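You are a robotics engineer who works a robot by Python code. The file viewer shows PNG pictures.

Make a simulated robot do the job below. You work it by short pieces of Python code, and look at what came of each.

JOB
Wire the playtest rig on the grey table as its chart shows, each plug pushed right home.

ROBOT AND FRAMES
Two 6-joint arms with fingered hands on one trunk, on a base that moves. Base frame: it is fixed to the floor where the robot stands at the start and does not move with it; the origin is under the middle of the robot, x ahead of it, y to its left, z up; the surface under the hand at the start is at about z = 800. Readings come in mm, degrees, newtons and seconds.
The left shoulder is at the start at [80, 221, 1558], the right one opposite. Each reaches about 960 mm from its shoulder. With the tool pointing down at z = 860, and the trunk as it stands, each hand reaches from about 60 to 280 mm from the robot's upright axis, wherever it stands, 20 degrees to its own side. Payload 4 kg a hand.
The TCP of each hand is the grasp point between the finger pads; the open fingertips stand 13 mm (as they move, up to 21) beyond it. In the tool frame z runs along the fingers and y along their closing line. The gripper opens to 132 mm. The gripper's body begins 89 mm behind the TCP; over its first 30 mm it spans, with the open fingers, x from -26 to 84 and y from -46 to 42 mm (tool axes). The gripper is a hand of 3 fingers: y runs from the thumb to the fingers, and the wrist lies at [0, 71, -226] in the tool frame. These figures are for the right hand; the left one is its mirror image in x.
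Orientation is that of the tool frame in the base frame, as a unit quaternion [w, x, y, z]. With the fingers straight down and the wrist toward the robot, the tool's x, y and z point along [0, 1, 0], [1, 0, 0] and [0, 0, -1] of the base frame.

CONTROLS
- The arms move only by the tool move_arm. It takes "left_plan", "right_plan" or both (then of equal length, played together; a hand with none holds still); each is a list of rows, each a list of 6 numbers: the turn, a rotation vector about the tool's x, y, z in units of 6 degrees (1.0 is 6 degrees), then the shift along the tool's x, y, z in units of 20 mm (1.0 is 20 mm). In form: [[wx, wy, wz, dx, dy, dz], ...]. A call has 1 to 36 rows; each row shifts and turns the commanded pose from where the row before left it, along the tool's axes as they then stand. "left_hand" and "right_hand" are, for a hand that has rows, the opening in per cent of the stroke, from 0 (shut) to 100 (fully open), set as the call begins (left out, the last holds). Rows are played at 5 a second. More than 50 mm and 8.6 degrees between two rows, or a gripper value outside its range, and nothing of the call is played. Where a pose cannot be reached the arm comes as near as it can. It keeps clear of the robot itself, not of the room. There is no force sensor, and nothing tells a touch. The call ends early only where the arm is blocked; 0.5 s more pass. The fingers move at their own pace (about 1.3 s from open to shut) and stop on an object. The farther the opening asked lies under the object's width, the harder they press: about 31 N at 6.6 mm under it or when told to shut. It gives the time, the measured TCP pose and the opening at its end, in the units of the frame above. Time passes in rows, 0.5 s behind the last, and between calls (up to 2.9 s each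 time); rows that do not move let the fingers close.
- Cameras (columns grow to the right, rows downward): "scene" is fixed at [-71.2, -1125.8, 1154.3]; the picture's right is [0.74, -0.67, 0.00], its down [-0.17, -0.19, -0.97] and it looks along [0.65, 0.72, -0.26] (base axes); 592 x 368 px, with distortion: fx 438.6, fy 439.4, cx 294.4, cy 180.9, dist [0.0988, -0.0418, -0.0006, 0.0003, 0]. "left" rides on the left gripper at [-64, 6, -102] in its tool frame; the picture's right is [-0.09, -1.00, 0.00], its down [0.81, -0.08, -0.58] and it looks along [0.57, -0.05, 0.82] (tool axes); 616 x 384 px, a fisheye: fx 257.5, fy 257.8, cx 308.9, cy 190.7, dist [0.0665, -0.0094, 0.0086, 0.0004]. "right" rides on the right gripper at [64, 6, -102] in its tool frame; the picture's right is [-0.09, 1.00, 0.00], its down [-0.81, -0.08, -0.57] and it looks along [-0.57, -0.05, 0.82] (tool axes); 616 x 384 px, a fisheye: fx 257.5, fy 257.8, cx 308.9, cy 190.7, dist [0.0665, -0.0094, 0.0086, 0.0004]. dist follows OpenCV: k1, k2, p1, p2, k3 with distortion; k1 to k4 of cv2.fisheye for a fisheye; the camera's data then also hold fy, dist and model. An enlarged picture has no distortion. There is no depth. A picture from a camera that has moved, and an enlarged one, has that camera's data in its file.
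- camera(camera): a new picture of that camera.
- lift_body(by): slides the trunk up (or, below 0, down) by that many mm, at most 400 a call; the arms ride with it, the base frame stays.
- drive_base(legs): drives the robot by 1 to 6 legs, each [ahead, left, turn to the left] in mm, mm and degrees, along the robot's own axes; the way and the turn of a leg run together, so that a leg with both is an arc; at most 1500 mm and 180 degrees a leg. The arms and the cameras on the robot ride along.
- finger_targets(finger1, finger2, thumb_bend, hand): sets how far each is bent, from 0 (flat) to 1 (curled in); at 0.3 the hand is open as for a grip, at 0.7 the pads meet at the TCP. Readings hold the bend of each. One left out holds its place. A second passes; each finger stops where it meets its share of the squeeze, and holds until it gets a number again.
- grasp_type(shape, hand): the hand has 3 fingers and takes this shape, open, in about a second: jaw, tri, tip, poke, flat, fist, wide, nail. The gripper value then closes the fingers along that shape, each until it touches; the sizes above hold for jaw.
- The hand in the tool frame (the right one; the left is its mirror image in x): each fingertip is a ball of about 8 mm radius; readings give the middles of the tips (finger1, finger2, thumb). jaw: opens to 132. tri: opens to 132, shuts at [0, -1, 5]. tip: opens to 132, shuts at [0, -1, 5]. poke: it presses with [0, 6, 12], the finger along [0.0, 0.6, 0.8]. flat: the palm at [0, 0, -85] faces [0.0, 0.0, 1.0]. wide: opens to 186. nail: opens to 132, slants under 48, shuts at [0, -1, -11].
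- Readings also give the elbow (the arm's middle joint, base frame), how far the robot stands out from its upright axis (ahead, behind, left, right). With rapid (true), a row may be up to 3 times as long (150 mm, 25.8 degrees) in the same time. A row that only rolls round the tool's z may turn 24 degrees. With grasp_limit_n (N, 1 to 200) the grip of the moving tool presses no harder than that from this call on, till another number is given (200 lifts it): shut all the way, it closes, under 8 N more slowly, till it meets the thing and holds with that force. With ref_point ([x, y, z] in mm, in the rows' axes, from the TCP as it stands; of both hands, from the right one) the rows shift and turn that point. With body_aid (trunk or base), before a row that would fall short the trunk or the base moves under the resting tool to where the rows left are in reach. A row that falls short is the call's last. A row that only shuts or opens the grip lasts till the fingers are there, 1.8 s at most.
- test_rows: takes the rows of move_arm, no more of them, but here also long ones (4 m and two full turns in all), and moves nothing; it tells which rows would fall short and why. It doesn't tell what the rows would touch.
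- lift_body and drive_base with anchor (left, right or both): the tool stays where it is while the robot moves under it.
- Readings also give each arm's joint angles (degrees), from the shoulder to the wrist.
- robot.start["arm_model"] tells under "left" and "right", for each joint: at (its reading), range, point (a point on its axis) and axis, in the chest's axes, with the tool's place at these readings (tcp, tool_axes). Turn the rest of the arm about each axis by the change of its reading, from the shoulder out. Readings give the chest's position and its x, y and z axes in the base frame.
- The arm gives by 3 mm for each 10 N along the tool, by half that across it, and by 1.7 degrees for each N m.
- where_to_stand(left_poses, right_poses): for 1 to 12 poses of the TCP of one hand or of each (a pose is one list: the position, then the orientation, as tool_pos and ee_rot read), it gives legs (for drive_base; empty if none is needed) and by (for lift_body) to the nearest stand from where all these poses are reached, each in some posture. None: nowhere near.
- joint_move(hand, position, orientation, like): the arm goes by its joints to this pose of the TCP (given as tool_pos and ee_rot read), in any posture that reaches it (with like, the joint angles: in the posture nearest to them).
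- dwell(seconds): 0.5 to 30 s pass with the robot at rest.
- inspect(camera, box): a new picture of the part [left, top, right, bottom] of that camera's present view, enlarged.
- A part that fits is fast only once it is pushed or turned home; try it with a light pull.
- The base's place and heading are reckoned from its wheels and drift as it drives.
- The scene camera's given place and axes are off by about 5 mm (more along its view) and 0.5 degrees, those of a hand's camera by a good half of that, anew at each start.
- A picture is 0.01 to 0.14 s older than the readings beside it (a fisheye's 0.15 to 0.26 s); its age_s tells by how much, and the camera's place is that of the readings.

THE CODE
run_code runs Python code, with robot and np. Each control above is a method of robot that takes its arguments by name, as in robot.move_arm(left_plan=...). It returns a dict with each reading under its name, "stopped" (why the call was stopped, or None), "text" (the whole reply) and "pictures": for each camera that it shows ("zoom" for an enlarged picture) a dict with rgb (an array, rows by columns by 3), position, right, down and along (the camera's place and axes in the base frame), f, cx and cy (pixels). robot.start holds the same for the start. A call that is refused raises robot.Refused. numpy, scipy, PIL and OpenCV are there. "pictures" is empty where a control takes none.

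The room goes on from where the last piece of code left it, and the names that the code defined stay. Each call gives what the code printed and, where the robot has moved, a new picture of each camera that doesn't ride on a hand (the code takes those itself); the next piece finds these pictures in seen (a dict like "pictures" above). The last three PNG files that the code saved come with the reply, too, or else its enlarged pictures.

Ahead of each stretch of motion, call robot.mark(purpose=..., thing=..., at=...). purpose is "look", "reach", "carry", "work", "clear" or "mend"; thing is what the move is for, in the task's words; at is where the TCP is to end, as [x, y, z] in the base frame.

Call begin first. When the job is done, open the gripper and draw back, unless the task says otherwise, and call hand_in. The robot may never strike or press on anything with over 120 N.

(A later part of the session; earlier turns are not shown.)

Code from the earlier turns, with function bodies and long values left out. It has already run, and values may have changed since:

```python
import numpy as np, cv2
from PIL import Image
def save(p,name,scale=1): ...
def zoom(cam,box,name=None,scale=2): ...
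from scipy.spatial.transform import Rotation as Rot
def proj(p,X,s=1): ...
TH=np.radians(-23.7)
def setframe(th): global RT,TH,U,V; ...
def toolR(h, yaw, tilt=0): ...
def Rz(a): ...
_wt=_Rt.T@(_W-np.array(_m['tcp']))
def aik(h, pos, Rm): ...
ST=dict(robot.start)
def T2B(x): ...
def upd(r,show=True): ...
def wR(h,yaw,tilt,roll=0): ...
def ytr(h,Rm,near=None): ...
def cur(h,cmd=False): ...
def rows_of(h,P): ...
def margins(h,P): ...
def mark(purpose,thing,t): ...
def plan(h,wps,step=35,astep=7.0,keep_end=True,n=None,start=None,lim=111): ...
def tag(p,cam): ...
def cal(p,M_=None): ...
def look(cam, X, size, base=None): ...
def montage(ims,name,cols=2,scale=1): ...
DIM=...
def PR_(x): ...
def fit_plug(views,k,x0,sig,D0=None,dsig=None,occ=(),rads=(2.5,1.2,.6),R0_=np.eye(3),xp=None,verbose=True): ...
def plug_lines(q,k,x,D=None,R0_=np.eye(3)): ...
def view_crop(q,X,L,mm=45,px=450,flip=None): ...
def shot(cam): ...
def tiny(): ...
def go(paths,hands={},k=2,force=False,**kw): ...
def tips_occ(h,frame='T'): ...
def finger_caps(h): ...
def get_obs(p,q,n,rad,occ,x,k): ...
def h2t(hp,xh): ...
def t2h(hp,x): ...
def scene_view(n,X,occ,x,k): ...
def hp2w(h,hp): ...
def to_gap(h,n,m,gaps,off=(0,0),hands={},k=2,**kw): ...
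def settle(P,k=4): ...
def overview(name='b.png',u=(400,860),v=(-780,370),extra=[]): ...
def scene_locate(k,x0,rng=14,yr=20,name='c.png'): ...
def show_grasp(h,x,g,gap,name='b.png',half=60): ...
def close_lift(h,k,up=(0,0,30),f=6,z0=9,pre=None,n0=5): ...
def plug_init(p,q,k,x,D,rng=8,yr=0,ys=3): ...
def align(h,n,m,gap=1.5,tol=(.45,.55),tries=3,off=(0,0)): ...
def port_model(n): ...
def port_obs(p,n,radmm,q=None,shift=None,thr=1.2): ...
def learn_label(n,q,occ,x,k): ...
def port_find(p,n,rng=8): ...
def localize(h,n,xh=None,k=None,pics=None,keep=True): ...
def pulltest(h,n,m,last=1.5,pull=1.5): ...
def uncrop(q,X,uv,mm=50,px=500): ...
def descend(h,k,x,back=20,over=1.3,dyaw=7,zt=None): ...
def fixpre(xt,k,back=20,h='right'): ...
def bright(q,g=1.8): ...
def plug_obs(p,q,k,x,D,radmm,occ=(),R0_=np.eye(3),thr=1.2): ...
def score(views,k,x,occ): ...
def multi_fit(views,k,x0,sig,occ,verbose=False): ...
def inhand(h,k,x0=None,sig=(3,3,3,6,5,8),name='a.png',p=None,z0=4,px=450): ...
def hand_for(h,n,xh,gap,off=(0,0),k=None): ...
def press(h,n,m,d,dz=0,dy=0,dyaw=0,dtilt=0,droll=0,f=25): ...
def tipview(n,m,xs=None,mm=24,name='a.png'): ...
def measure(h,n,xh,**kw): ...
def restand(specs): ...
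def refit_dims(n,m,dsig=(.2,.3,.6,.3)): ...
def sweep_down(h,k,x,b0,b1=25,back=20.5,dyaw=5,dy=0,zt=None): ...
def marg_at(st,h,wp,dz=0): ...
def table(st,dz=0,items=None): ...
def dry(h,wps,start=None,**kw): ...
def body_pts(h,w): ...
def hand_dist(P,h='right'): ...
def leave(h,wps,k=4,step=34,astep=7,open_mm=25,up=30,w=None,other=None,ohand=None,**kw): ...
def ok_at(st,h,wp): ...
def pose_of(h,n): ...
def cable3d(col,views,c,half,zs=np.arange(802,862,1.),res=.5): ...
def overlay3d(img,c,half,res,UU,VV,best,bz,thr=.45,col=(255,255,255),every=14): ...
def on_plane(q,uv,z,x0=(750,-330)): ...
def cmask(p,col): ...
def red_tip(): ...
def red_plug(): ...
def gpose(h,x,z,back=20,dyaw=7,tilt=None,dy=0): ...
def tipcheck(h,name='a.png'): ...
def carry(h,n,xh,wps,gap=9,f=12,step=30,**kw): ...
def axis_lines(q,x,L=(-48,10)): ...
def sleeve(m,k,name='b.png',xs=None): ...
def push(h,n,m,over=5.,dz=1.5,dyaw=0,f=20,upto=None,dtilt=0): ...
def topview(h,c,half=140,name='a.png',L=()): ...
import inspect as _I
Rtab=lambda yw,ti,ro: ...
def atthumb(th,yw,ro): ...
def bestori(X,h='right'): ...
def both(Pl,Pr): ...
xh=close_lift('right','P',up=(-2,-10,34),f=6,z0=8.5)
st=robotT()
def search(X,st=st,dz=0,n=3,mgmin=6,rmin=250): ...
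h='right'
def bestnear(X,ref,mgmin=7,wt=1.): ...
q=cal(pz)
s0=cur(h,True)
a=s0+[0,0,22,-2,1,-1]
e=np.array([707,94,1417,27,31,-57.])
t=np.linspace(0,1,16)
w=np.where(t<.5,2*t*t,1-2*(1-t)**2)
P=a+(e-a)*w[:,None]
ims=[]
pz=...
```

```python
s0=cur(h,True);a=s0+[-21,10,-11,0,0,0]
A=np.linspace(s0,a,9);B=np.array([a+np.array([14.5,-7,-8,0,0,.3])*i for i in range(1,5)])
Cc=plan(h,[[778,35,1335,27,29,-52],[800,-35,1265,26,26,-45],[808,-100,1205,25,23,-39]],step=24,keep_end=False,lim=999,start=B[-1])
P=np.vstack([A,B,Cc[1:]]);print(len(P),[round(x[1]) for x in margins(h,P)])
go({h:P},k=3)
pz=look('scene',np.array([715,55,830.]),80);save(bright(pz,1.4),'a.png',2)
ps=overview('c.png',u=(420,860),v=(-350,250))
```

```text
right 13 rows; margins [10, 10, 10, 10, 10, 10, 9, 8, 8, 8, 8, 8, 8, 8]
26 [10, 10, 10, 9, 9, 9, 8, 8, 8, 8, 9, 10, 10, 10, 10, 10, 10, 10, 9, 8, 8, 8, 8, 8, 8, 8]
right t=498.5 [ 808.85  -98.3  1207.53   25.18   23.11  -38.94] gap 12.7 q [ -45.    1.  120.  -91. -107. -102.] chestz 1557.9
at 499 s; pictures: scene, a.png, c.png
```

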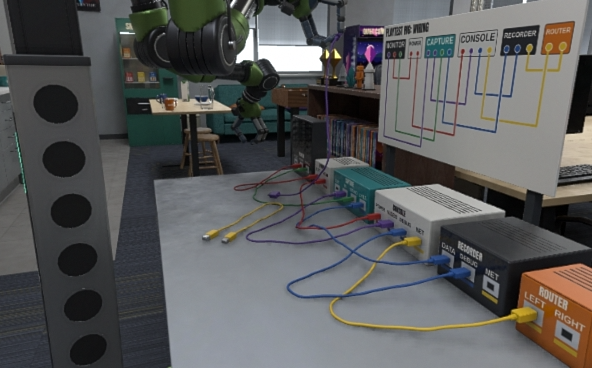

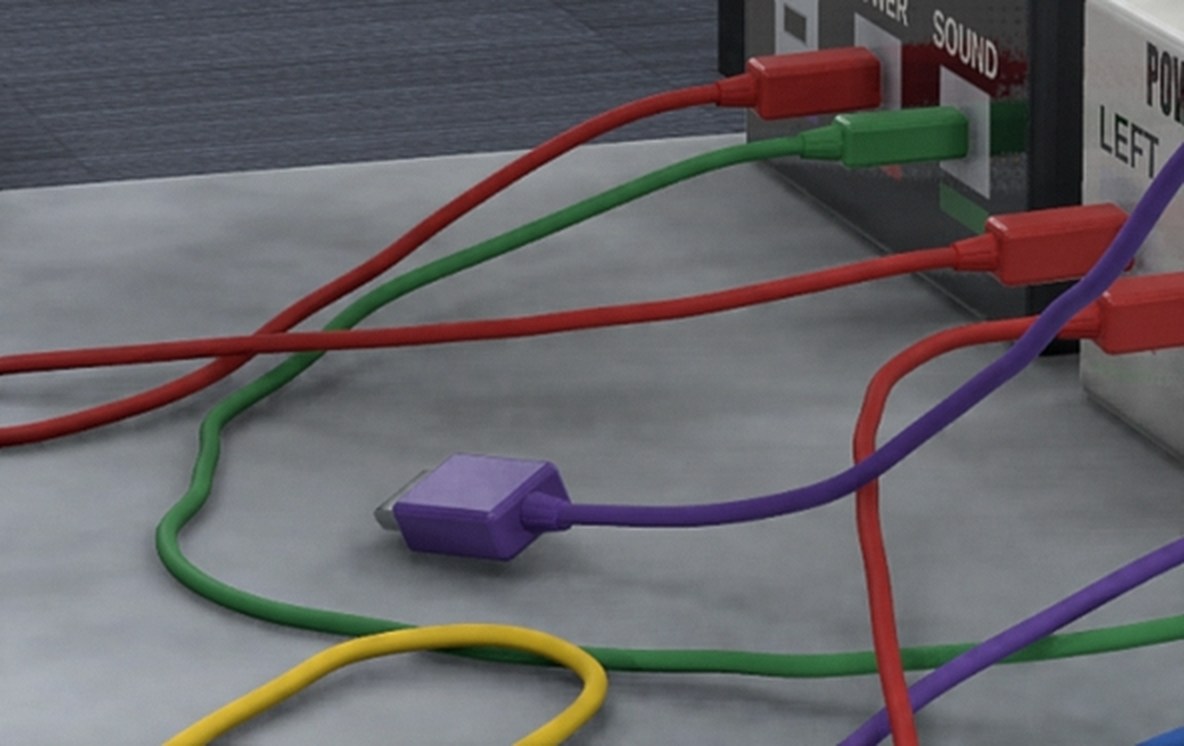

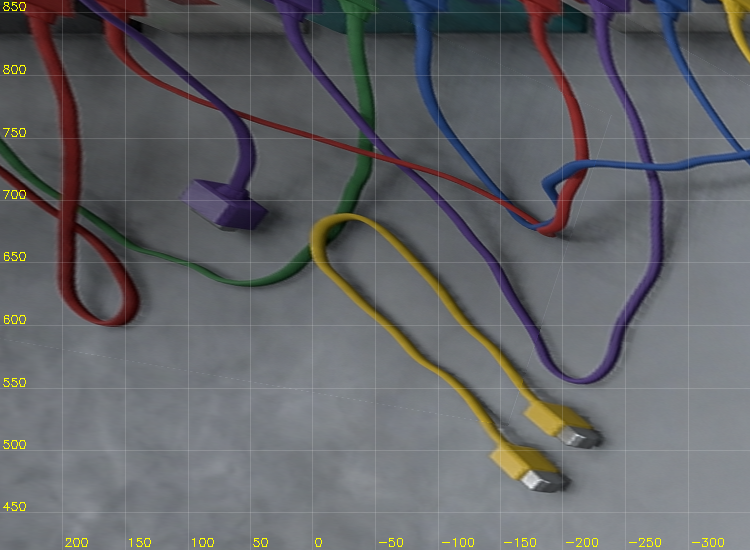

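```python
xh2,_,_=inhand('right','P',xh,name='a.png',z0=xh[2]);print(xh,xh2,ST['right_fingertips'])
s0=cur('right',True)
for X in ([808,-100,1205],[820,-120,1170],[830,-130,1140]):
    res=[]
    for yw in range(-70,21,5):
        for ti in range(0,75,5):
            for ro in range(-70,11,5):
                if not -68<=yw+ro<=-55: continue
                qq,mg,r,d=marg_at(st,'right',np.r_[X,yw,ti,ro])
                if mg>7 and r>270:
                    res.append((round(np.degrees(Rot.from_matrix(wR('right',yw,ti,ro)@wR('right',*s0[3:]).T).magnitude())),yw,ti,ro,round(mg),round(r)))
    res.sort();print(X,res[:4])
x0=np.array([688,66,808.5,125,0,-20.]);p=look('scene',x0[:3],60);q=cal(p)
xb,_=fit_plug([(p,q)],'P',plug_init(p,q,'P',x0,DIM['P'],12,16),np.array([6,6,1.5,12,6.,15.]),rads=(2,1,.6));print(xb)
Image.fromarray(view_crop(q,xb[:3]-PR_(xb)[:,0]*10,plug_lines(q,'P',xb),90,500)).save('b.png')
```

```text
[26, 26, 24, 24, 24, 22, 22] [ 21.37  -4.01  10.26 -13.06  11.63  -3.87]
[19.54 -1.75  7.58 -3.67  0.33 -1.99] [ 21.37  -4.01  10.26 -13.06  11.63  -3.87] [[11.7, 12.7, -10.4], [-12.3, 15.0, -11.1], [-0.5, -16.3, -11.5]]
[808, -100, 1205] [(25, 5, 45, -60, 8, 334), (27, 0, 50, -60, 7, 336), (27, 0, 55, -55, 9, 319), (27, 5, 50, -60, 11, 317)]
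[820, -120, 1170] [(25, 5, 45, -60, 9, 337), (27, 0, 50, -60, 8, 339), (27, 0, 55, -55, 10, 323), (27, 5, 50, -60, 12, 321)]
[830, -130, 1140] [(25, 0, 50, -55, 7, 345), (25, 5, 45, -60, 9, 343), (27, 0, 50, -60, 8, 345), (27, 0, 55, -55, 10, 329)]
P x [684.47  63.75 806.93 118.59  -7.62 -19.71] sd [0.78 2.94 0.91 0.55 0.22 0.44]  [] [] [(66, 0.12)]
[684.47  63.75 806.93 118.59  -7.62 -19.71]
at 499 s; pictures: a.png, b.png
```

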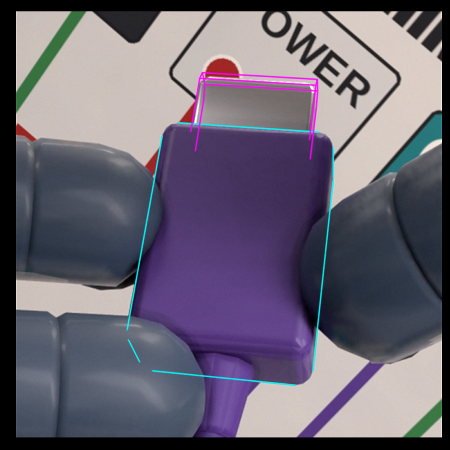

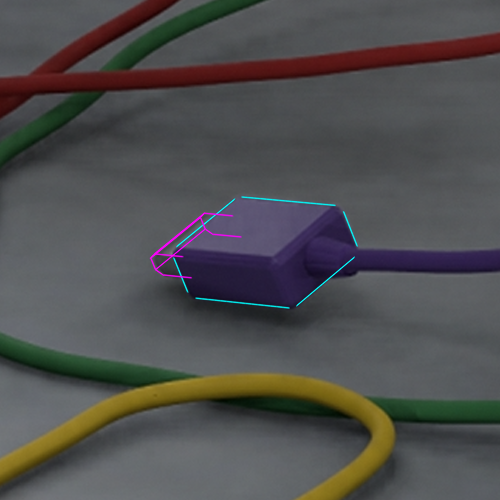

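```python
GTILT=6.5;GROLL=3.
gL=gpose('left',np.array([684.5,63.7,806,119,0,0]),832,19,3.5);print(gL,marg_at(st,'left',gL),marg_at(st,'left',gL-[0,0,34,0,0,0]))
PLl=plan('left',[[680,260,895,65,2,-1],[685,130,875,98,5,-2],gL],step=34)
PRr=plan('right',[[816,-112,1188,2,50,-60]],step=10,keep_end=False,lim=999,n=8)
print(both(np.vstack([PLl,gL-[0,0,17,0,0,0],gL-[0,0,34,0,0,0]]),PRr))
```

```text
[693.71  47.08 832.   115.5    6.5   -3.  ] (array([ -27.86,    9.83,   63.68,   19.26, -106.01,   42.04]), np.float64(8.992277818031027), np.float64(446.74577227701064), np.float64(649.3681422698571)) (array([-27.86,  13.01,  53.02,  18.72, -98.93,  39.55]), np.float64(16.071409589833493), np.float64(446.74577227701064), np.float64(675.6424099465999))
left 13 rows; margins [19, 16, 10, 6, 5, 4, 4, 4, 4, 4, 4, 6, 8, 9]
right 8 rows; margins [8, 8, 9, 9, 9, 9, 9, 9, 9]
every row is in reach
left
at 499 s; pictures: scene
```

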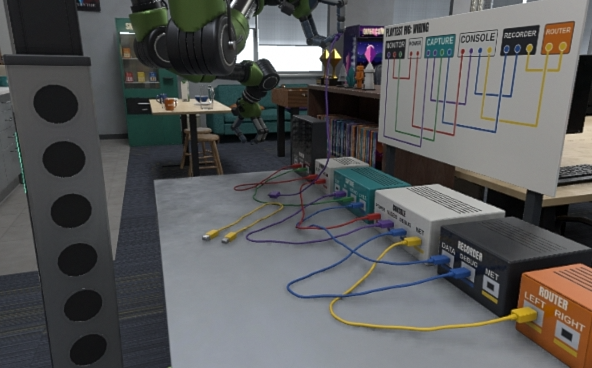

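```python
mark('reach','purple plug',gL)
go({'left':PLl,'right':PRr},k=4)
x0=np.array([684.5,63.7,806.5,119,-3,-5.]);p=look('left',x0[:3]-PR_(x0)[:,0]*10,110);q=cal(p);ps_=look('scene',x0[:3],60);qs=cal(ps_)
xb,_=fit_plug([(p,q)],'P',plug_init(p,q,'P',x0,DIM['P'],8,10),np.array([5,5,2,8,6.,10.]),occ=tips_occ('left'));print(xb)
montage([view_crop(bright(q,1.5),xb[:3]-PR_(xb)[:,0]*10,plug_lines(q,'P',xb),75,500),view_crop(bright(qs,1.5),xb[:3]-PR_(xb)[:,0]*10,plug_lines(qs,'P',xb),90,500,flip=False)],'b.png',2)
xh2,_,_=inhand('right','P',xh2,name='a.png',z0=xh2[2]);print(xh2,ST['right_fingertips'])
pz=look('scene',np.array([715,45,830.]),80);save(bright(pz,1.4),'c.png',2)
```

```text
left t=502.8 [695.06  50.34 834.13 115.55   6.2   -3.34] gap 29.5 q [ -28.    9.   65.   19. -106.   42.] chestz 1558.2
right t=502.8 [ 815.8  -113.62 1187.67    2.12   49.85  -59.98] gap 12.8 q [ -47.   -3.  103. -112. -106.  -82.] chestz 1558.2
P x [674.27  56.15 806.48 112.13  -5.73  -1.85] sd [0.94 1.03 1.84 0.47 1.66 0.97]  [] [] [(27, 0.12)]
[674.27  56.15 806.48 112.13  -5.73  -1.85]
[34] [ 21.27  -3.56  10.54 -12.75  11.73  -5.03]
[ 21.27  -3.56  10.54 -12.75  11.73  -5.03] [[11.7, 12.7, -10.4], [-12.3, 15.0, -11.1], [-0.1, -14.5, -12.3]]
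at 503 s; pictures: scene, b.png, a.png, c.png
```

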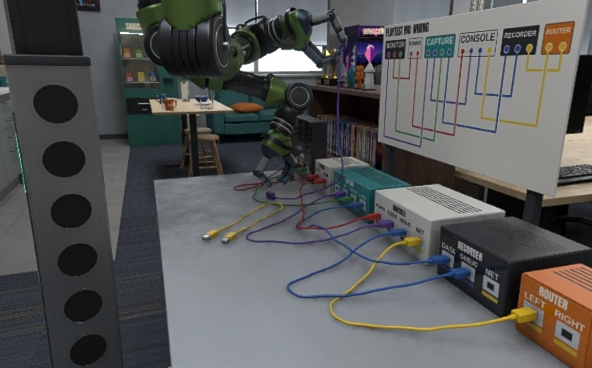

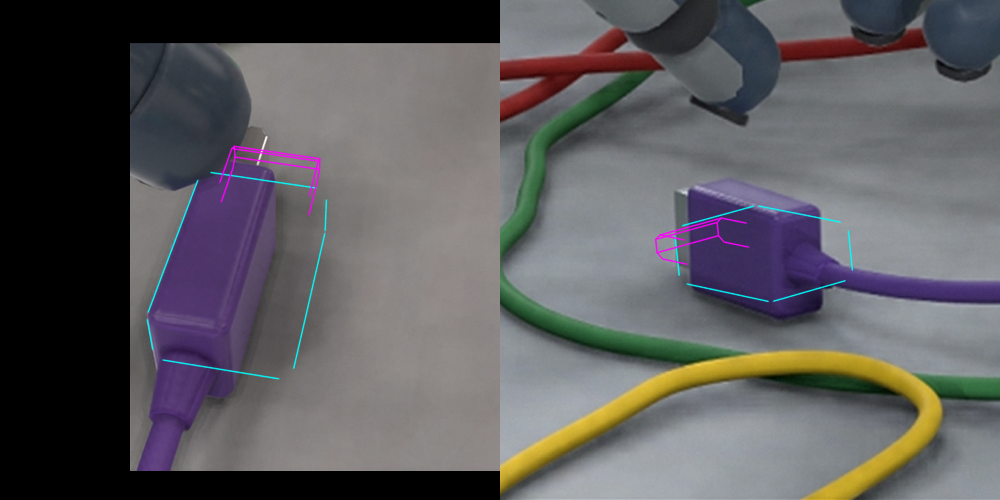

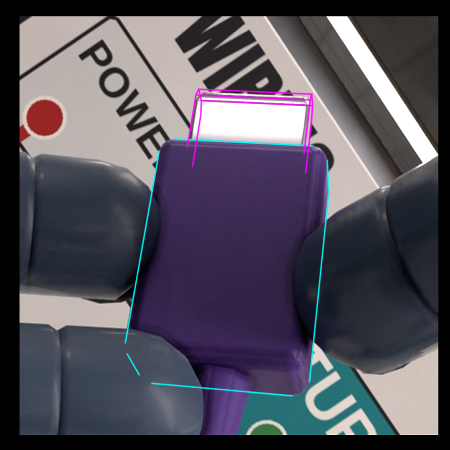

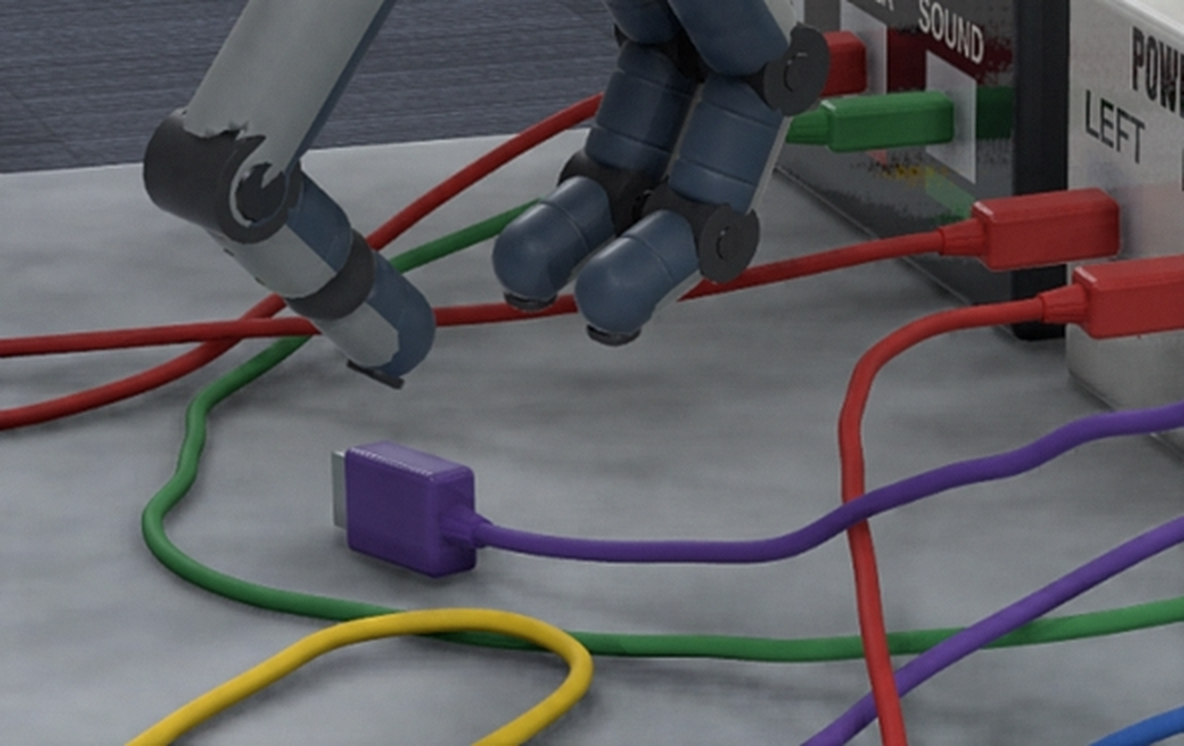

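```python
pz=tag(zoom('scene',[250,120,390,215]),'scene');save(bright(pz,1.4),'a.png',2)
p=shot('left');save(bright(p,1.4),'b.png',2)
x0=np.array([672,56,810.5,110,0,90.]);p=look('left',x0[:3]-PR_(x0)[:,0]*10,110);q=cal(p)
xb,_=fit_plug([(p,q),(ps_,qs)],'P',x0,np.array([5,5,2,8,6.,10.]),occ=tips_occ('left'),rads=(4,3,2,1,.6));print(xb)
montage([view_crop(bright(q,1.5),xb[:3]-PR_(xb)[:,0]*10,plug_lines(q,'P',xb),75,500),view_crop(bright(qs,1.5),xb[:3]-PR_(xb)[:,0]*10,plug_lines(qs,'P',xb),90,500,flip=False)],'c.png',2)
```

```text
P x [672.2   53.54 809.36 111.7   -1.33  89.88] sd [0.04 0.07 0.08 0.11 0.28 0.13]  [] [] [(52, 0.55), (51, 0.19)]
[672.2   53.54 809.36 111.7   -1.33  89.88]
at 503 s; pictures: a.png, b.png, c.png
```

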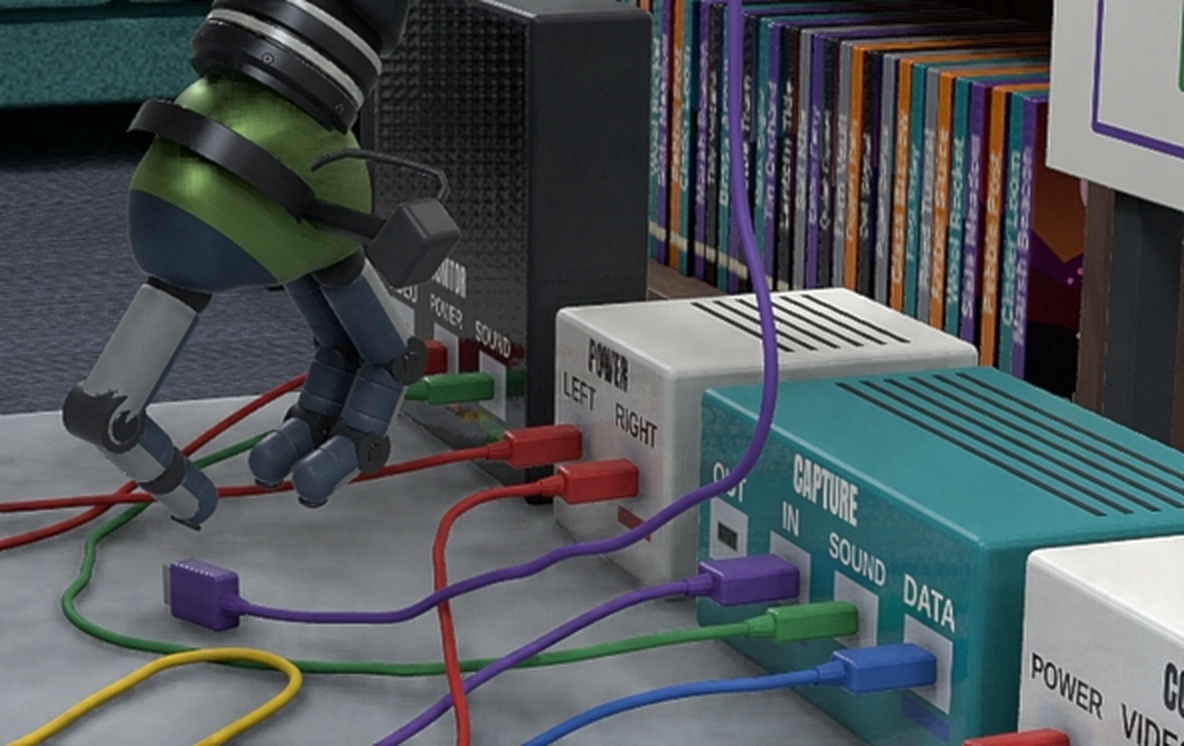

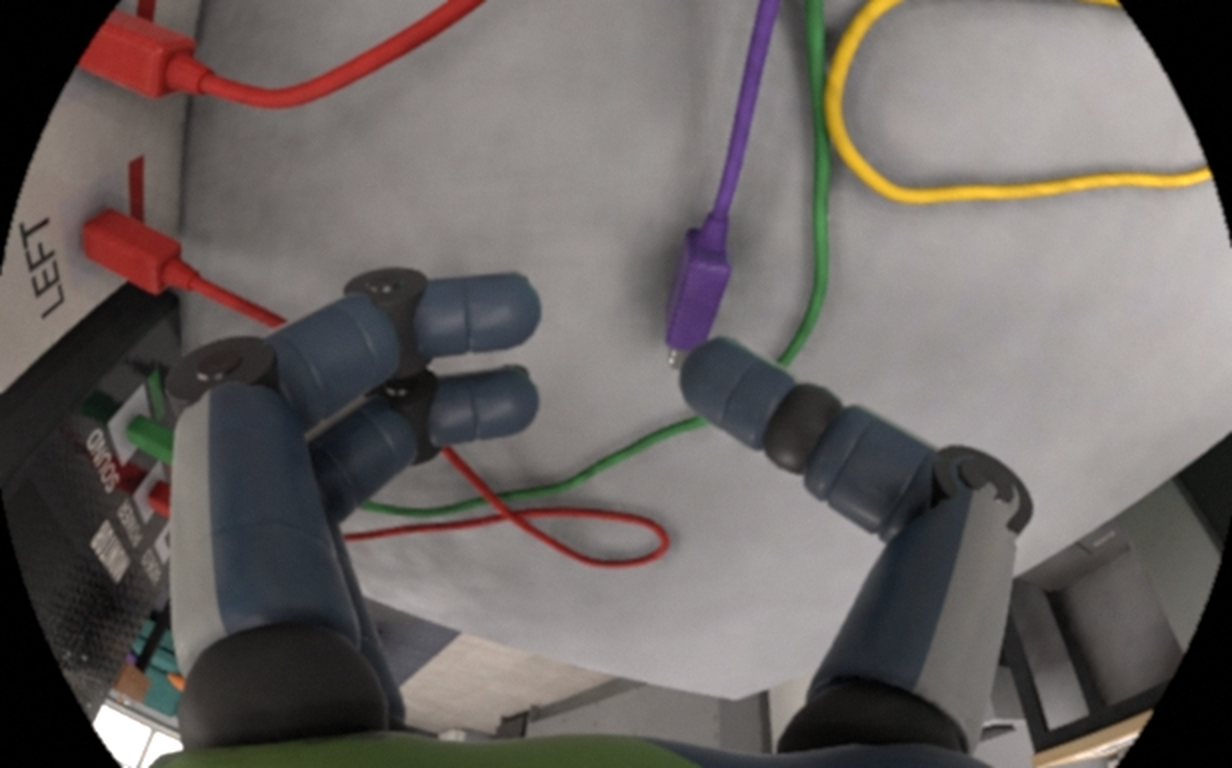

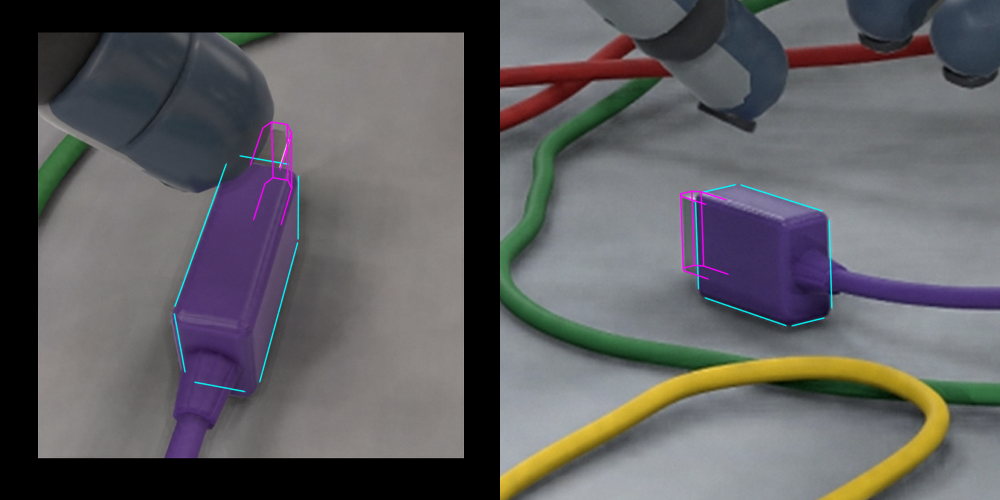

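```python
def natural(w,xh=np.array([21,-3.6,10.5,-12.8,11.7,-5.])):
    Hm=RT.T@wR('right',*w)@toolR('right',0,0).T@PR_(xh)
    x=Hm[:,0];ax=np.cross(x,[0,0,1.]);a=np.arcsin(min(1,np.linalg.norm(ax)));ax/=np.linalg.norm(ax)
    n=Rot.from_rotvec(ax*a).as_matrix()@Hm[:,2];return round(np.degrees(np.arctan2(n[1],n[0]))%360),x.round(2)
for w in ([15,24,-21],[28,25,-55],[27,31,-57],[25,23,-39],[2,50,-60],[4,0,2],[30,20,-40],[45,15,-35]): print(w,natural(w))
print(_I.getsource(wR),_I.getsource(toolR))
```

```text
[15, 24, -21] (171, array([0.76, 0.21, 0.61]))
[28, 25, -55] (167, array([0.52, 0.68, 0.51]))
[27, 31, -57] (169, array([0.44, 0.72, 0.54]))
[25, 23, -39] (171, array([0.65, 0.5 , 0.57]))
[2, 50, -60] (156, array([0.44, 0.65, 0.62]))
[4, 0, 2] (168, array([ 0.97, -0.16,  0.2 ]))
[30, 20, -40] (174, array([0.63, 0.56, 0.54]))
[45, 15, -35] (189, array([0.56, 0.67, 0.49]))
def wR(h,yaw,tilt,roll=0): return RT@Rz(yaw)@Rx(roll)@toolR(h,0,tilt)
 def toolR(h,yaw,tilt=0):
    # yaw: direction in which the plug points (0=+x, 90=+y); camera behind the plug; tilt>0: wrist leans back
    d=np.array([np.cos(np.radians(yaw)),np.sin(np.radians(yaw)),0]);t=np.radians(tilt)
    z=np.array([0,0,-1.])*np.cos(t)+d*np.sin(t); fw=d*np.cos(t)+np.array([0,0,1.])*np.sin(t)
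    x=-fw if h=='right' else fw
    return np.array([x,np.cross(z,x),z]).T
at 503 s; pictures: none, as the robot has not moved
```

```python
s0=cur('right',True);Rcur=wR('right',*s0[3:]);cands=[]
for X in ([810,-125,1205],[800,-180,1185],[830,-160,1190]):
    res=[]
    for yw in range(-80,21,8):
        for ti in range(-10,91,10):
            for ro in range(-90,21,10):
                az,xv=natural([yw,ti,ro])
                if not (95<=az<=115 and xv[2]>.35): continue
                qq,mg,r,d=marg_at(st,'right',np.r_[X,yw,ti,ro])
                if mg>6 and r>270:
                    res.append((round(np.degrees(Rot.from_matrix(wR('right',yw,ti,ro)@Rcur.T).magnitude())),yw,ti,ro,az,xv,round(mg),round(r)))
    res.sort(key=lambda a:a[0]);print(X)
    for r in res[:4]:
        P=plan('right',[np.r_[X,r[1:4]]],step=15,keep_end=False,lim=999)
        print('  ',r,robot.test_rows(right_plan=rows_of('right',P))['text'][:130].replace('\n',' '))
```

```text
[810, -125, 1205]
[800, -180, 1185]
[830, -160, 1190]
at 503 s; pictures: none, as the robot has not moved
```

```python
rs2=Rot.random(15000,random_state=2);xh0=PR_(np.array([21,-3.6,10.5,-12.8,11.7,-5.]));T00=toolR('right',0,0).T
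def nat2(Rm):
    Hm=RT.T@Rm@T00@xh0;x=Hm[:,0];ax=np.cross(x,[0,0,1.]);a=np.arctan2(np.linalg.norm(ax),x[2]);ax/=np.linalg.norm(ax)
    n=Rot.from_rotvec(ax*a).as_matrix()@Hm[:,2];return np.degrees(np.arctan2(n[1],n[0]))%360,x
cand=[]
for Rm in rs2.as_matrix():
    an=np.degrees(np.arccos(np.clip((np.trace(Rm@Rcur.T)-1)/2,-1,1)))
    if an<110:
        az,x=nat2(Rm)
        if 80<az<140 and x[2]>.1: cand.append((an,az,x,Rm))
print(len(cand))
c=T2B(np.array([st[0],st[1],0.]));c[2]=1558;C=Rz(st[2]+np.degrees(TH))
for X in ([810,-125,1205],[790,-240,1130],[860,-200,1150],[800,-300,1060],[880,-80,1200]):
    XB=T2B(np.array(X,float));res=[]
    for an,az,x,Rm in cand:
        w=C.T@(XB+Rm@_wt-c)
        if np.hypot(w[0],w[1])<265 or w[0]<200: continue
        qq,mg,d=aik('right',C.T@(XB+[0,0,4]-c),C.T@Rm)
        if mg>5: res.append((round(az),round(an),ytr('right',Rm,0).round(0),x.round(2),round(mg),w.round(0)))
    res.sort(key=lambda a:a[0]+.3*a[1]);print(X)
    for r in res[:3]: print('  ',r)
```

```text
909
[810, -125, 1205]
   (129, 39, array([-101.,  151.,  -70.]), array([0.38, 0.87, 0.3 ]), 6, array([ 357.,   10., -487.]))
   (132, 31, array([-15.,  52., -87.]), array([0.64, 0.73, 0.26]), 8, array([ 368.,   52., -417.]))
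   (134, 34, array([ 49., -20., -76.]), array([0.78, 0.6 , 0.18]), 6, array([ 391.,   69., -370.]))
[790, -240, 1130]
   (132, 31, array([-15.,  52., -87.]), array([0.64, 0.73, 0.26]), 7, array([ 321.,  -55., -492.]))
   (134, 34, array([ 49., -20., -76.]), array([0.78, 0.6 , 0.18]), 9, array([ 344.,  -38., -445.]))
   (135, 31, array([-89., 133., -86.]), array([0.53, 0.81, 0.26]), 10, array([ 301.,  -71., -510.]))
[860, -200, 1150]
   (124, 39, array([ 78., -51., -85.]), array([0.78, 0.6 , 0.16]), 9, array([ 431.,  -20., -466.]))
   (126, 36, array([ 31.,  -5., -83.]), array([0.78, 0.59, 0.23]), 7, array([ 434.,  -16., -452.]))
   (127, 33, array([-45.,  78., -85.]), array([0.68, 0.67, 0.29]), 8, array([ 417.,  -27., -475.]))
[800, -300, 1060]
   (124, 39, array([ 78., -51., -85.]), array([0.78, 0.6 , 0.16]), 5, array([ 349., -103., -556.]))
   (132, 31, array([-15.,  52., -87.]), array([0.64, 0.73, 0.26]), 8, array([ 316., -116., -562.]))
   (133, 29, array([ 10.,  16., -71.]), array([0.79, 0.51, 0.35]), 6, array([ 358.,  -94., -495.]))
[880, -80, 1200]
   (132, 31, array([-15.,  52., -87.]), array([0.64, 0.73, 0.26]), 8, array([ 447.,   79., -422.]))
   (134, 34, array([ 49., -20., -76.]), array([0.78, 0.6 , 0.18]), 7, array([ 470.,   96., -375.]))
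   (135, 31, array([-89., 133., -86.]), array([0.53, 0.81, 0.26]), 12, array([ 426.,   63., -440.]))
at 503 s; pictures: none, as the robot has not moved
```

```python
X=[852,-28,1232];res=[]
for yw in range(-30,41,5):
    for ti in range(20,81,5):
        for ro in range(-80,-29,5):
            az,xv=natural([yw,ti,ro])
            if not (148<=az<=158 and xv[2]>.45): continue
            qq,mg,r,d=marg_at(st,'right',np.r_[X,yw,ti,ro])
            if mg>6 and r>270: res.append((round(np.degrees(Rot.from_matrix(wR('right',yw,ti,ro)@Rcur.T).magnitude())),yw,ti,ro,az,xv,round(mg),round(r)))
res.sort(key=lambda a:a[0]);print(res[:3])
PRr=plan('right',[np.r_[830,-80,1218,res[0][1:4]],np.r_[X,res[0][1:4]]],step=14,keep_end=False,lim=999)
gL=np.array([696,48,848,132,6.5,-3.]);PLl=plan('left',[gL],step=8,astep=4)
tx=both(PLl,PRr);print(tx)
if 'short' not in tx:
    mark('mend','purple plug (roll it flat)',PRr[-1])
    go({'left':PLl,'right':PRr},k=4)
    pz=look('scene',np.array([715,45,830.]),80);save(bright(pz,1.4),'c.png',2)
```

```text
[(2, 0, 50, -60, 154, array([0.46, 0.64, 0.62]), 8, 409), (3, 0, 55, -60, 157, array([0.38, 0.67, 0.64]), 11, 392), (3, 5, 45, -60, 156, array([0.48, 0.64, 0.6 ]), 9, 407)]
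right 10 rows; margins [10, 9, 9, 9, 9, 9, 9, 9, 9, 8, 8]
left 6 rows; margins [9, 9, 9, 10, 10, 11, 11]
every row is in reach
left 
left t=505.6 [696.49  46.53 847.85 131.96   6.75  -2.94] gap 29.5 q [ -26.    7.   70.   27. -103.   57.] chestz 1558.2
right t=505.6 [ 850.25  -26.91 1232.73   -0.31   50.36  -60.1 ] gap 12.8 q [ -48.   13.   91. -114. -108.  -87.] chestz 1558.2
at 506 s; pictures: scene, c.png
```

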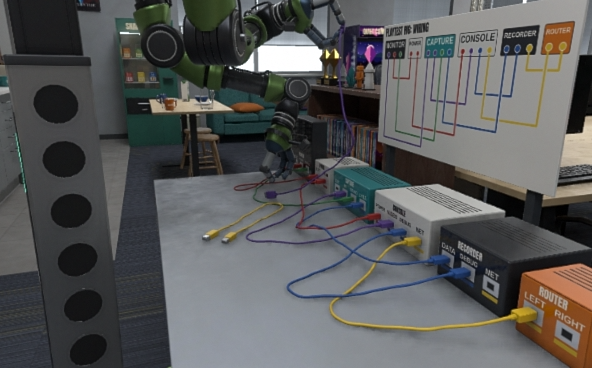

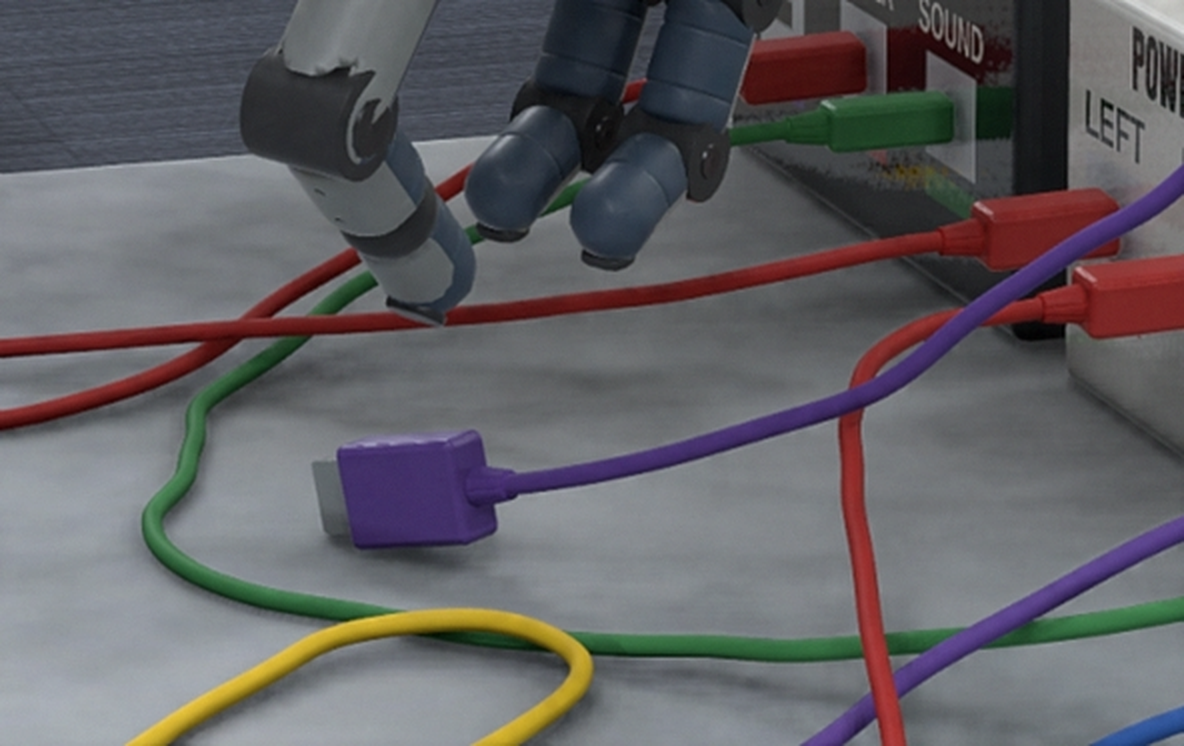

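```python
x0=np.array([672,53,809.8,130,-15,90.]);p=look('left',x0[:3]-PR_(x0)[:,0]*10,110);q=cal(p);ps_=look('scene',x0[:3],60);qs=cal(ps_)
best=None
for yw in (122,130,138):
  for ro in (75,90,105):
    x1=x0.copy();x1[3]=yw;x1[5]=ro
    xx,_=fit_plug([(p,q),(ps_,qs)],'P',x1,np.array([5,5,2,8,8.,15.]),occ=tips_occ('left'),rads=(4,3,2,1,.6))
xb=xx
montage([view_crop(bright(q,1.5),xb[:3]-PR_(xb)[:,0]*10,plug_lines(q,'P',xb),75,500),view_crop(bright(qs,1.5),xb[:3]-PR_(xb)[:,0]*10,plug_lines(qs,'P',xb),90,500,flip=False)],'c.png',2)
pz=tag(zoom('scene',[240,20,440,215]),'scene');save(bright(pz,1.4),'a.png',2)
p=shot('left');save(bright(p,1.4),'b.png',2)
```

```text
P x [671.61  56.2  808.79 127.43 -12.42  89.9 ] sd [0.04 0.06 0.07 0.12 0.23 0.1 ]  [] [] [(49, 0.16), (55, 0.14)]
P x [671.61  56.2  808.77 127.42 -12.45  89.89] sd [0.04 0.06 0.07 0.13 0.24 0.11]  [] [] [(46, 0.15), (53, 0.14)]
P x [671.27  53.19 809.26 133.56 -12.76 105.85] sd [0.07 0.08 0.09 0.17 0.3  0.2 ]  [] [] [(45, 0.64), (26, 0.35)]
P x [671.6   56.18 808.78 127.46 -12.44  89.9 ] sd [0.04 0.06 0.06 0.12 0.23 0.11]  [] [] [(52, 0.21), (55, 0.15)]
P x [671.6   56.18 808.78 127.5  -12.44  89.92] sd [0.04 0.06 0.06 0.12 0.23 0.11]  [] [] [(51, 0.26), (56, 0.15)]
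P x [671.22  53.29 809.25 133.58 -12.7  105.57] sd [0.08 0.09 0.09 0.17 0.29 0.18]  [] [] [(40, 0.48), (27, 0.37)]
P x [671.6   56.2  808.76 127.44 -12.47  89.9 ] sd [0.04 0.06 0.07 0.12 0.25 0.11]  [] [] [(44, 0.15), (51, 0.12)]
P x [671.61  56.2  808.78 127.43 -12.45  89.9 ] sd [0.04 0.06 0.07 0.12 0.24 0.11]  [] [] [(43, 0.14), (54, 0.11)]
P x [671.22  53.14 809.22 133.9  -12.79 106.19] sd [0.07 0.08 0.1  0.17 0.32 0.2 ]  [] [] [(44, 0.64), (21, 0.31)]
at 506 s; pictures: c.png, a.png, b.png
```

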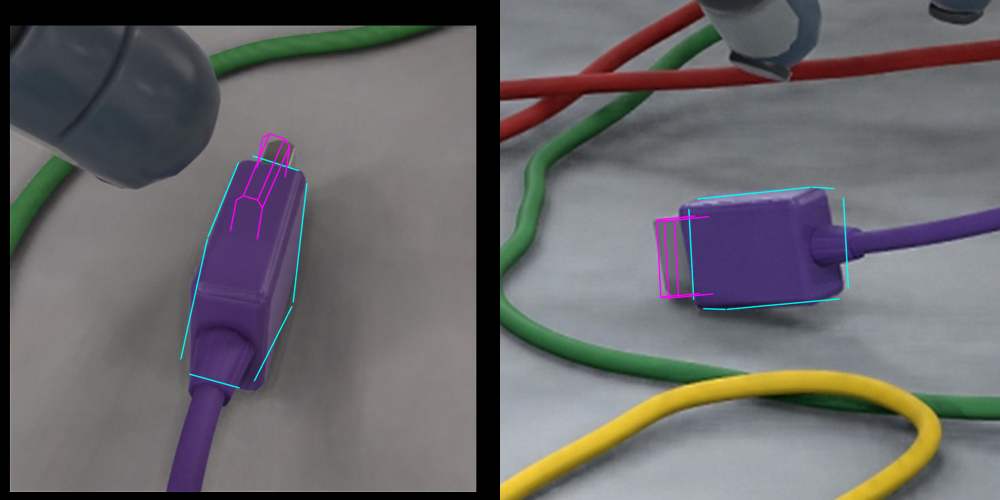

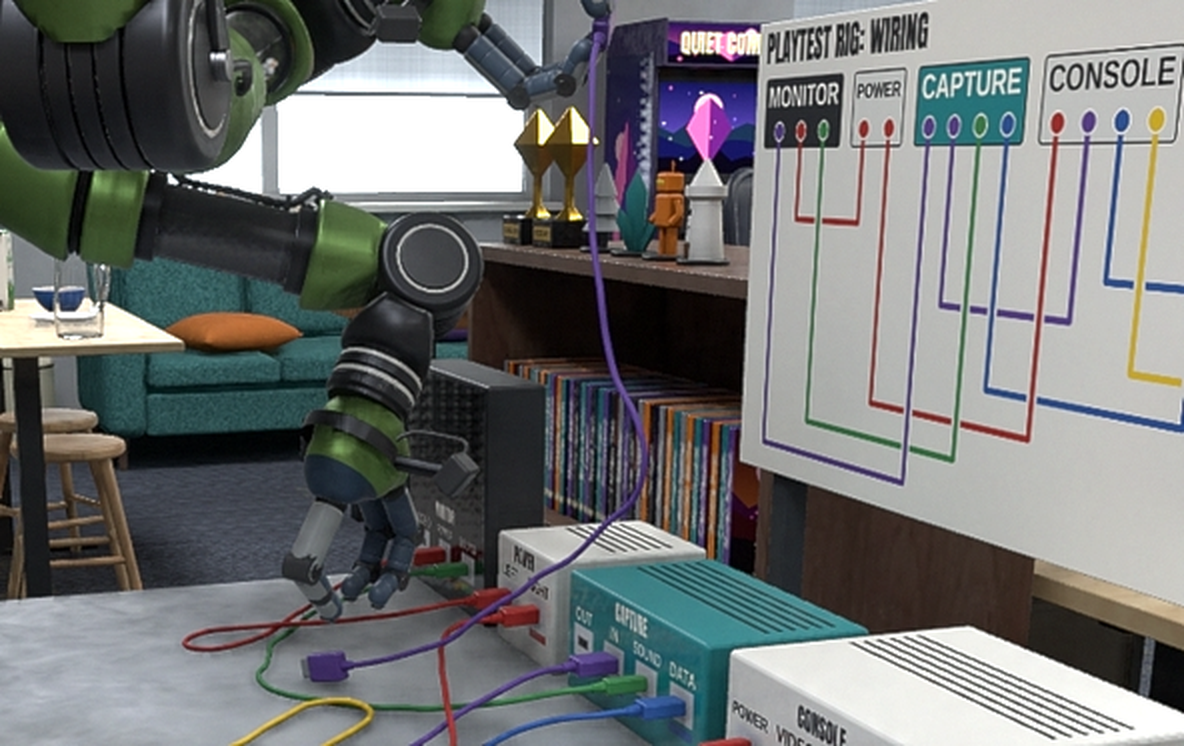

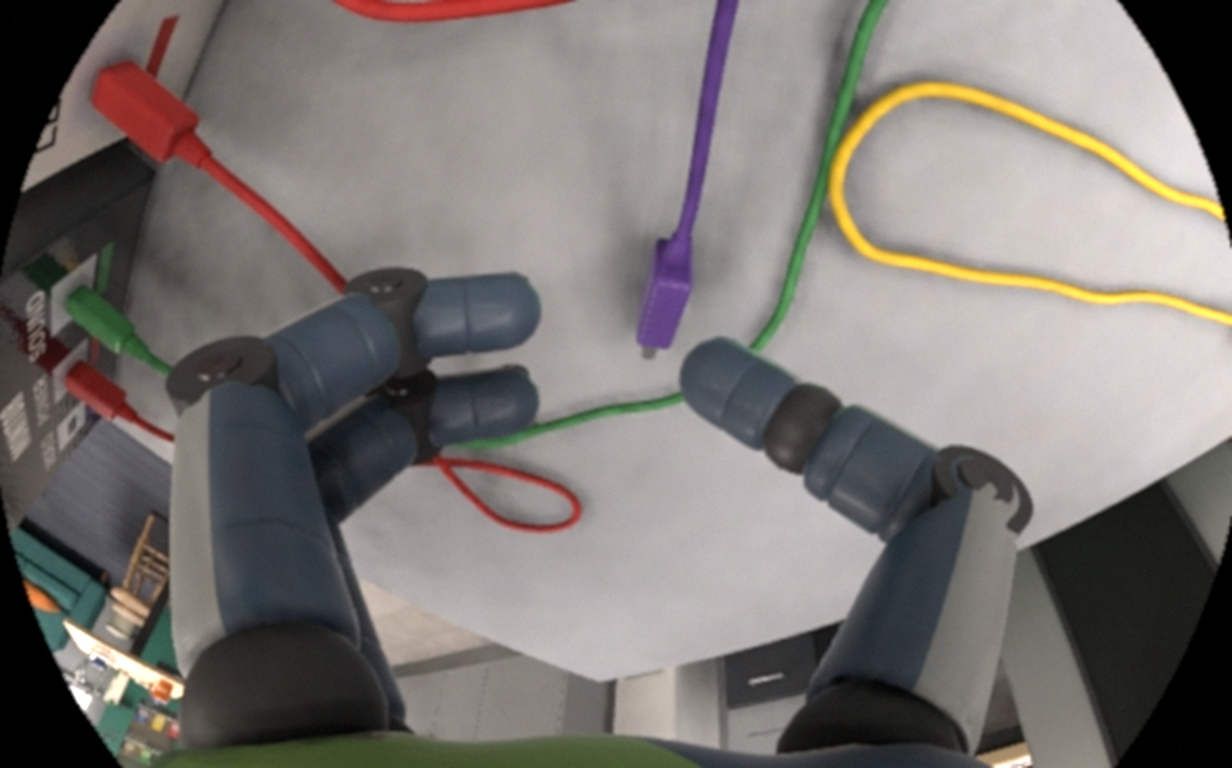

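```python
h='left';xb=np.array([671.6,56.2,809.8,127.5,-12.4,90.])
GTILT=-6;GROLL=2.
g=gpose(h,xb,801.2,18.5,3.);print(g,marg_at(st,h,g))
P=plan(h,[g+[0,0,24,0,3,0],g+[0,0,6,0,0,0],g],step=12)
mark('mend','purple plug',g)
go({h:P},k=3)
pw=look(h,cur(h)[:3],200);Image.fromarray(cv2.resize(bright(pw,1.5)['rgb'][::-1,::-1].copy(),(600,600))).save('a.png')
pz=look('scene',np.array([690,45,820.]),60);save(bright(pz,1.4),'c.png',2)
```

```text
[682.86  41.52 801.2  124.5   -6.    -2.  ] (array([-22.22,   4.49,  64.68,  28.73, -95.43,  36.68]), np.float64(19.569615475379962), np.float64(429.0410041067425), np.float64(646.613385042154))
left 6 rows; margins [11, 12, 13, 15, 17, 19, 20]
left t=507.5 [682.21  39.94 800.3  124.55  -5.93  -1.9 ] gap 29.5 q [-23.   4.  66.  29. -95.  38.] chestz 1558.2
at 508 s; pictures: scene, a.png, c.png
```

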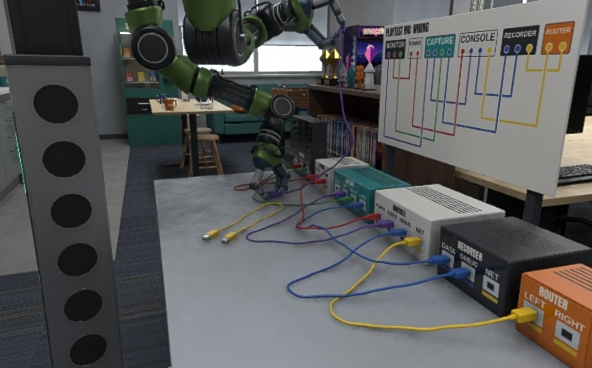

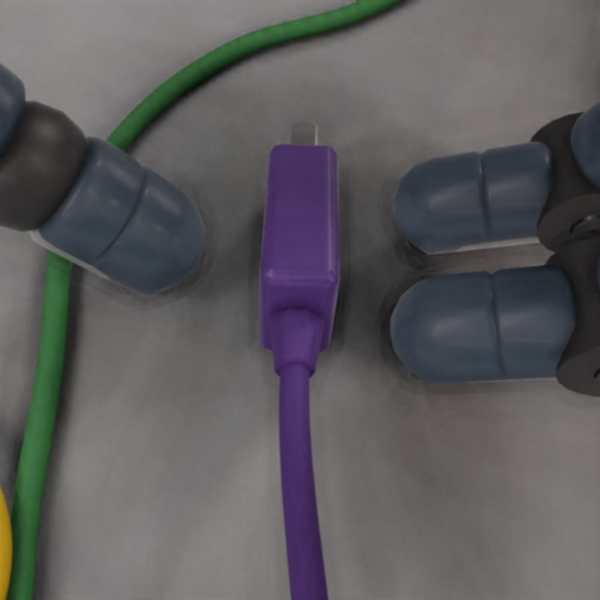

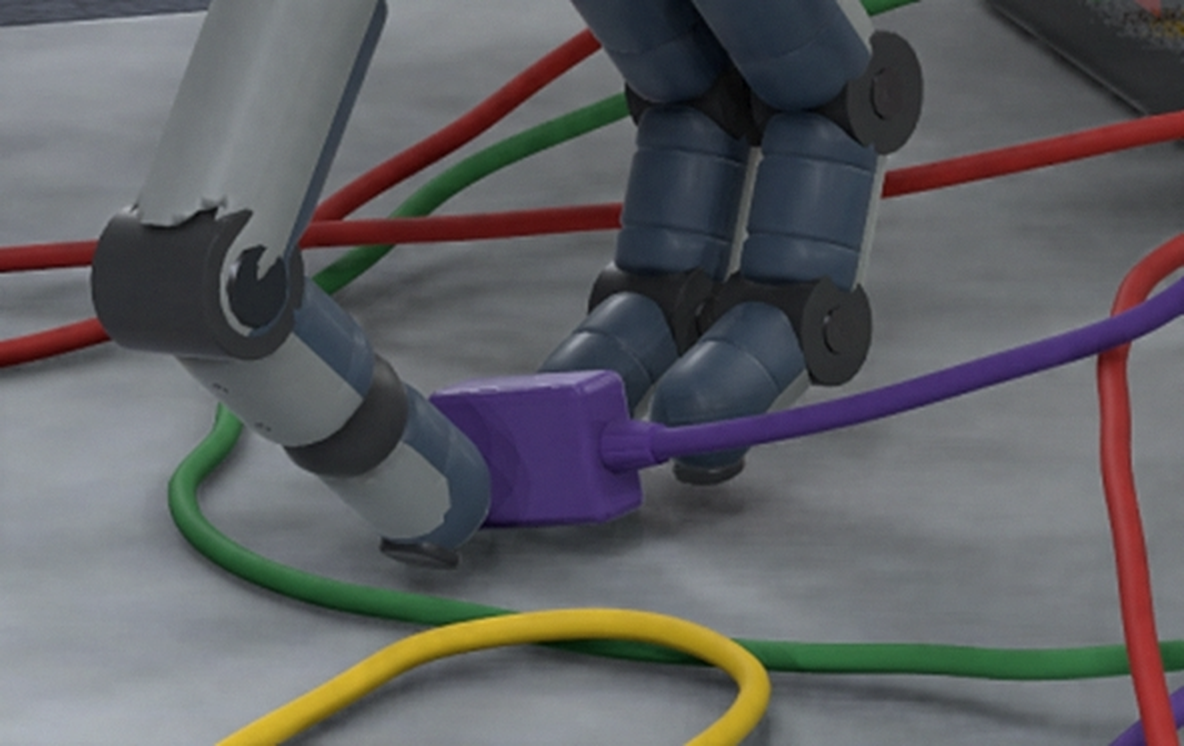

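```python
s0=cur('left',True)
L0_=np.vstack([[s0]*7,s0+[0,0,5,0,0,0],s0+[-2,4,16,0,0,0],s0+[-6,12,34,-2,1,0]])
wl=[[650,130,885,100,4,-2],[620,235,890,72,4,-2],[640,280,850,58,0,-2],[680,296,812,50,-5,-2]]
wr=[[800,-95,1170,0,38,-45],[715,-130,1075,-3,22,-18],[672,-70,960,-9,10,-3],[692,15,872,-14,0,2]]
n=26
PLl=plan('left',wl,start=L0_[-1],n=n)
PRr=plan('right',wr,n=n,keep_end=True,lim=109)
print(len(PLl),len(PRr))
m_=min(len(PLl),len(PRr))
print([int(np.linalg.norm(PLl[min(i,len(PLl)-1),:3]-PRr[min(i,len(PRr)-1),:3])) for i in range(max(len(PLl),len(PRr)))])
print(PRr[::3].round(0))
print(both(np.vstack([s0,L0_[-2:],PLl[1:],PLl[-1]-[0,0,12,0,0,0]]),np.vstack([PRr[0],PRr[0],PRr,[705,45,830,-15,0,2],[705,45,798,-15,0,2]])))
```

```text
left 26 rows; margins [12, 10, 6, 4, 4, 4, 4, 4, 4, 4, 4, 4, 4, 4, 4, 4, 4, 4, 4, 4, 5, 8, 11, 14, 16, 18, 19]
right 32 rows; margins [8, 6, 4, 2, 1, -1, -3, -4, -4, -4, -3, -2, 0, 2, 5, 6, 7, 7, 8, 8, 8, 6, 6, 6, 6, 6, 6, 6, 6, 6, 5, 2, -1]
27 33
[441, 437, 432, 427, 424, 421, 421, 422, 419, 418, 419, 419, 420, 422, 426, 429, 433, 436, 439, 442, 440, 437, 430, 421, 411, 397, 381, 363, 344, 325, 307, 293, 287]
[[ 850.  -27. 1233.   -0.   50.  -60.]
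 [ 848.  -31. 1230.   -6.   60.  -37.]
 [ 846.  -34. 1227.  -12.   69.  -14.]
 [ 827.  -66. 1202.  -12.   69.    3.]
 [ 794.  -99. 1163.   -8.   63.   12.]
 [ 758. -118. 1127.   -4.   56.   19.]
 [ 723. -129. 1088.   -3.   46.   19.]
 [ 694. -118. 1035.   -4.   33.   18.]
 [ 675.  -86.  982.   -6.   24.   19.]
 [ 673.  -47.  931.   -9.   15.   17.]
 [ 685.   -2.  886.  -13.    6.   13.]]
right hand would fall short: row 7, 8, 9, 10, 11, 12, 13, 14 (row 7: joint 5 at its end (1 is at the shoulder); short by 2.0 mm and 5.0 degrees; no clear posture reaches the last pose from here; it does with the base 0.0 mm ahead and 100.0 to the left; it does with the tool turned by [23.0, -19.0, 0
at 508 s; pictures: scene
```

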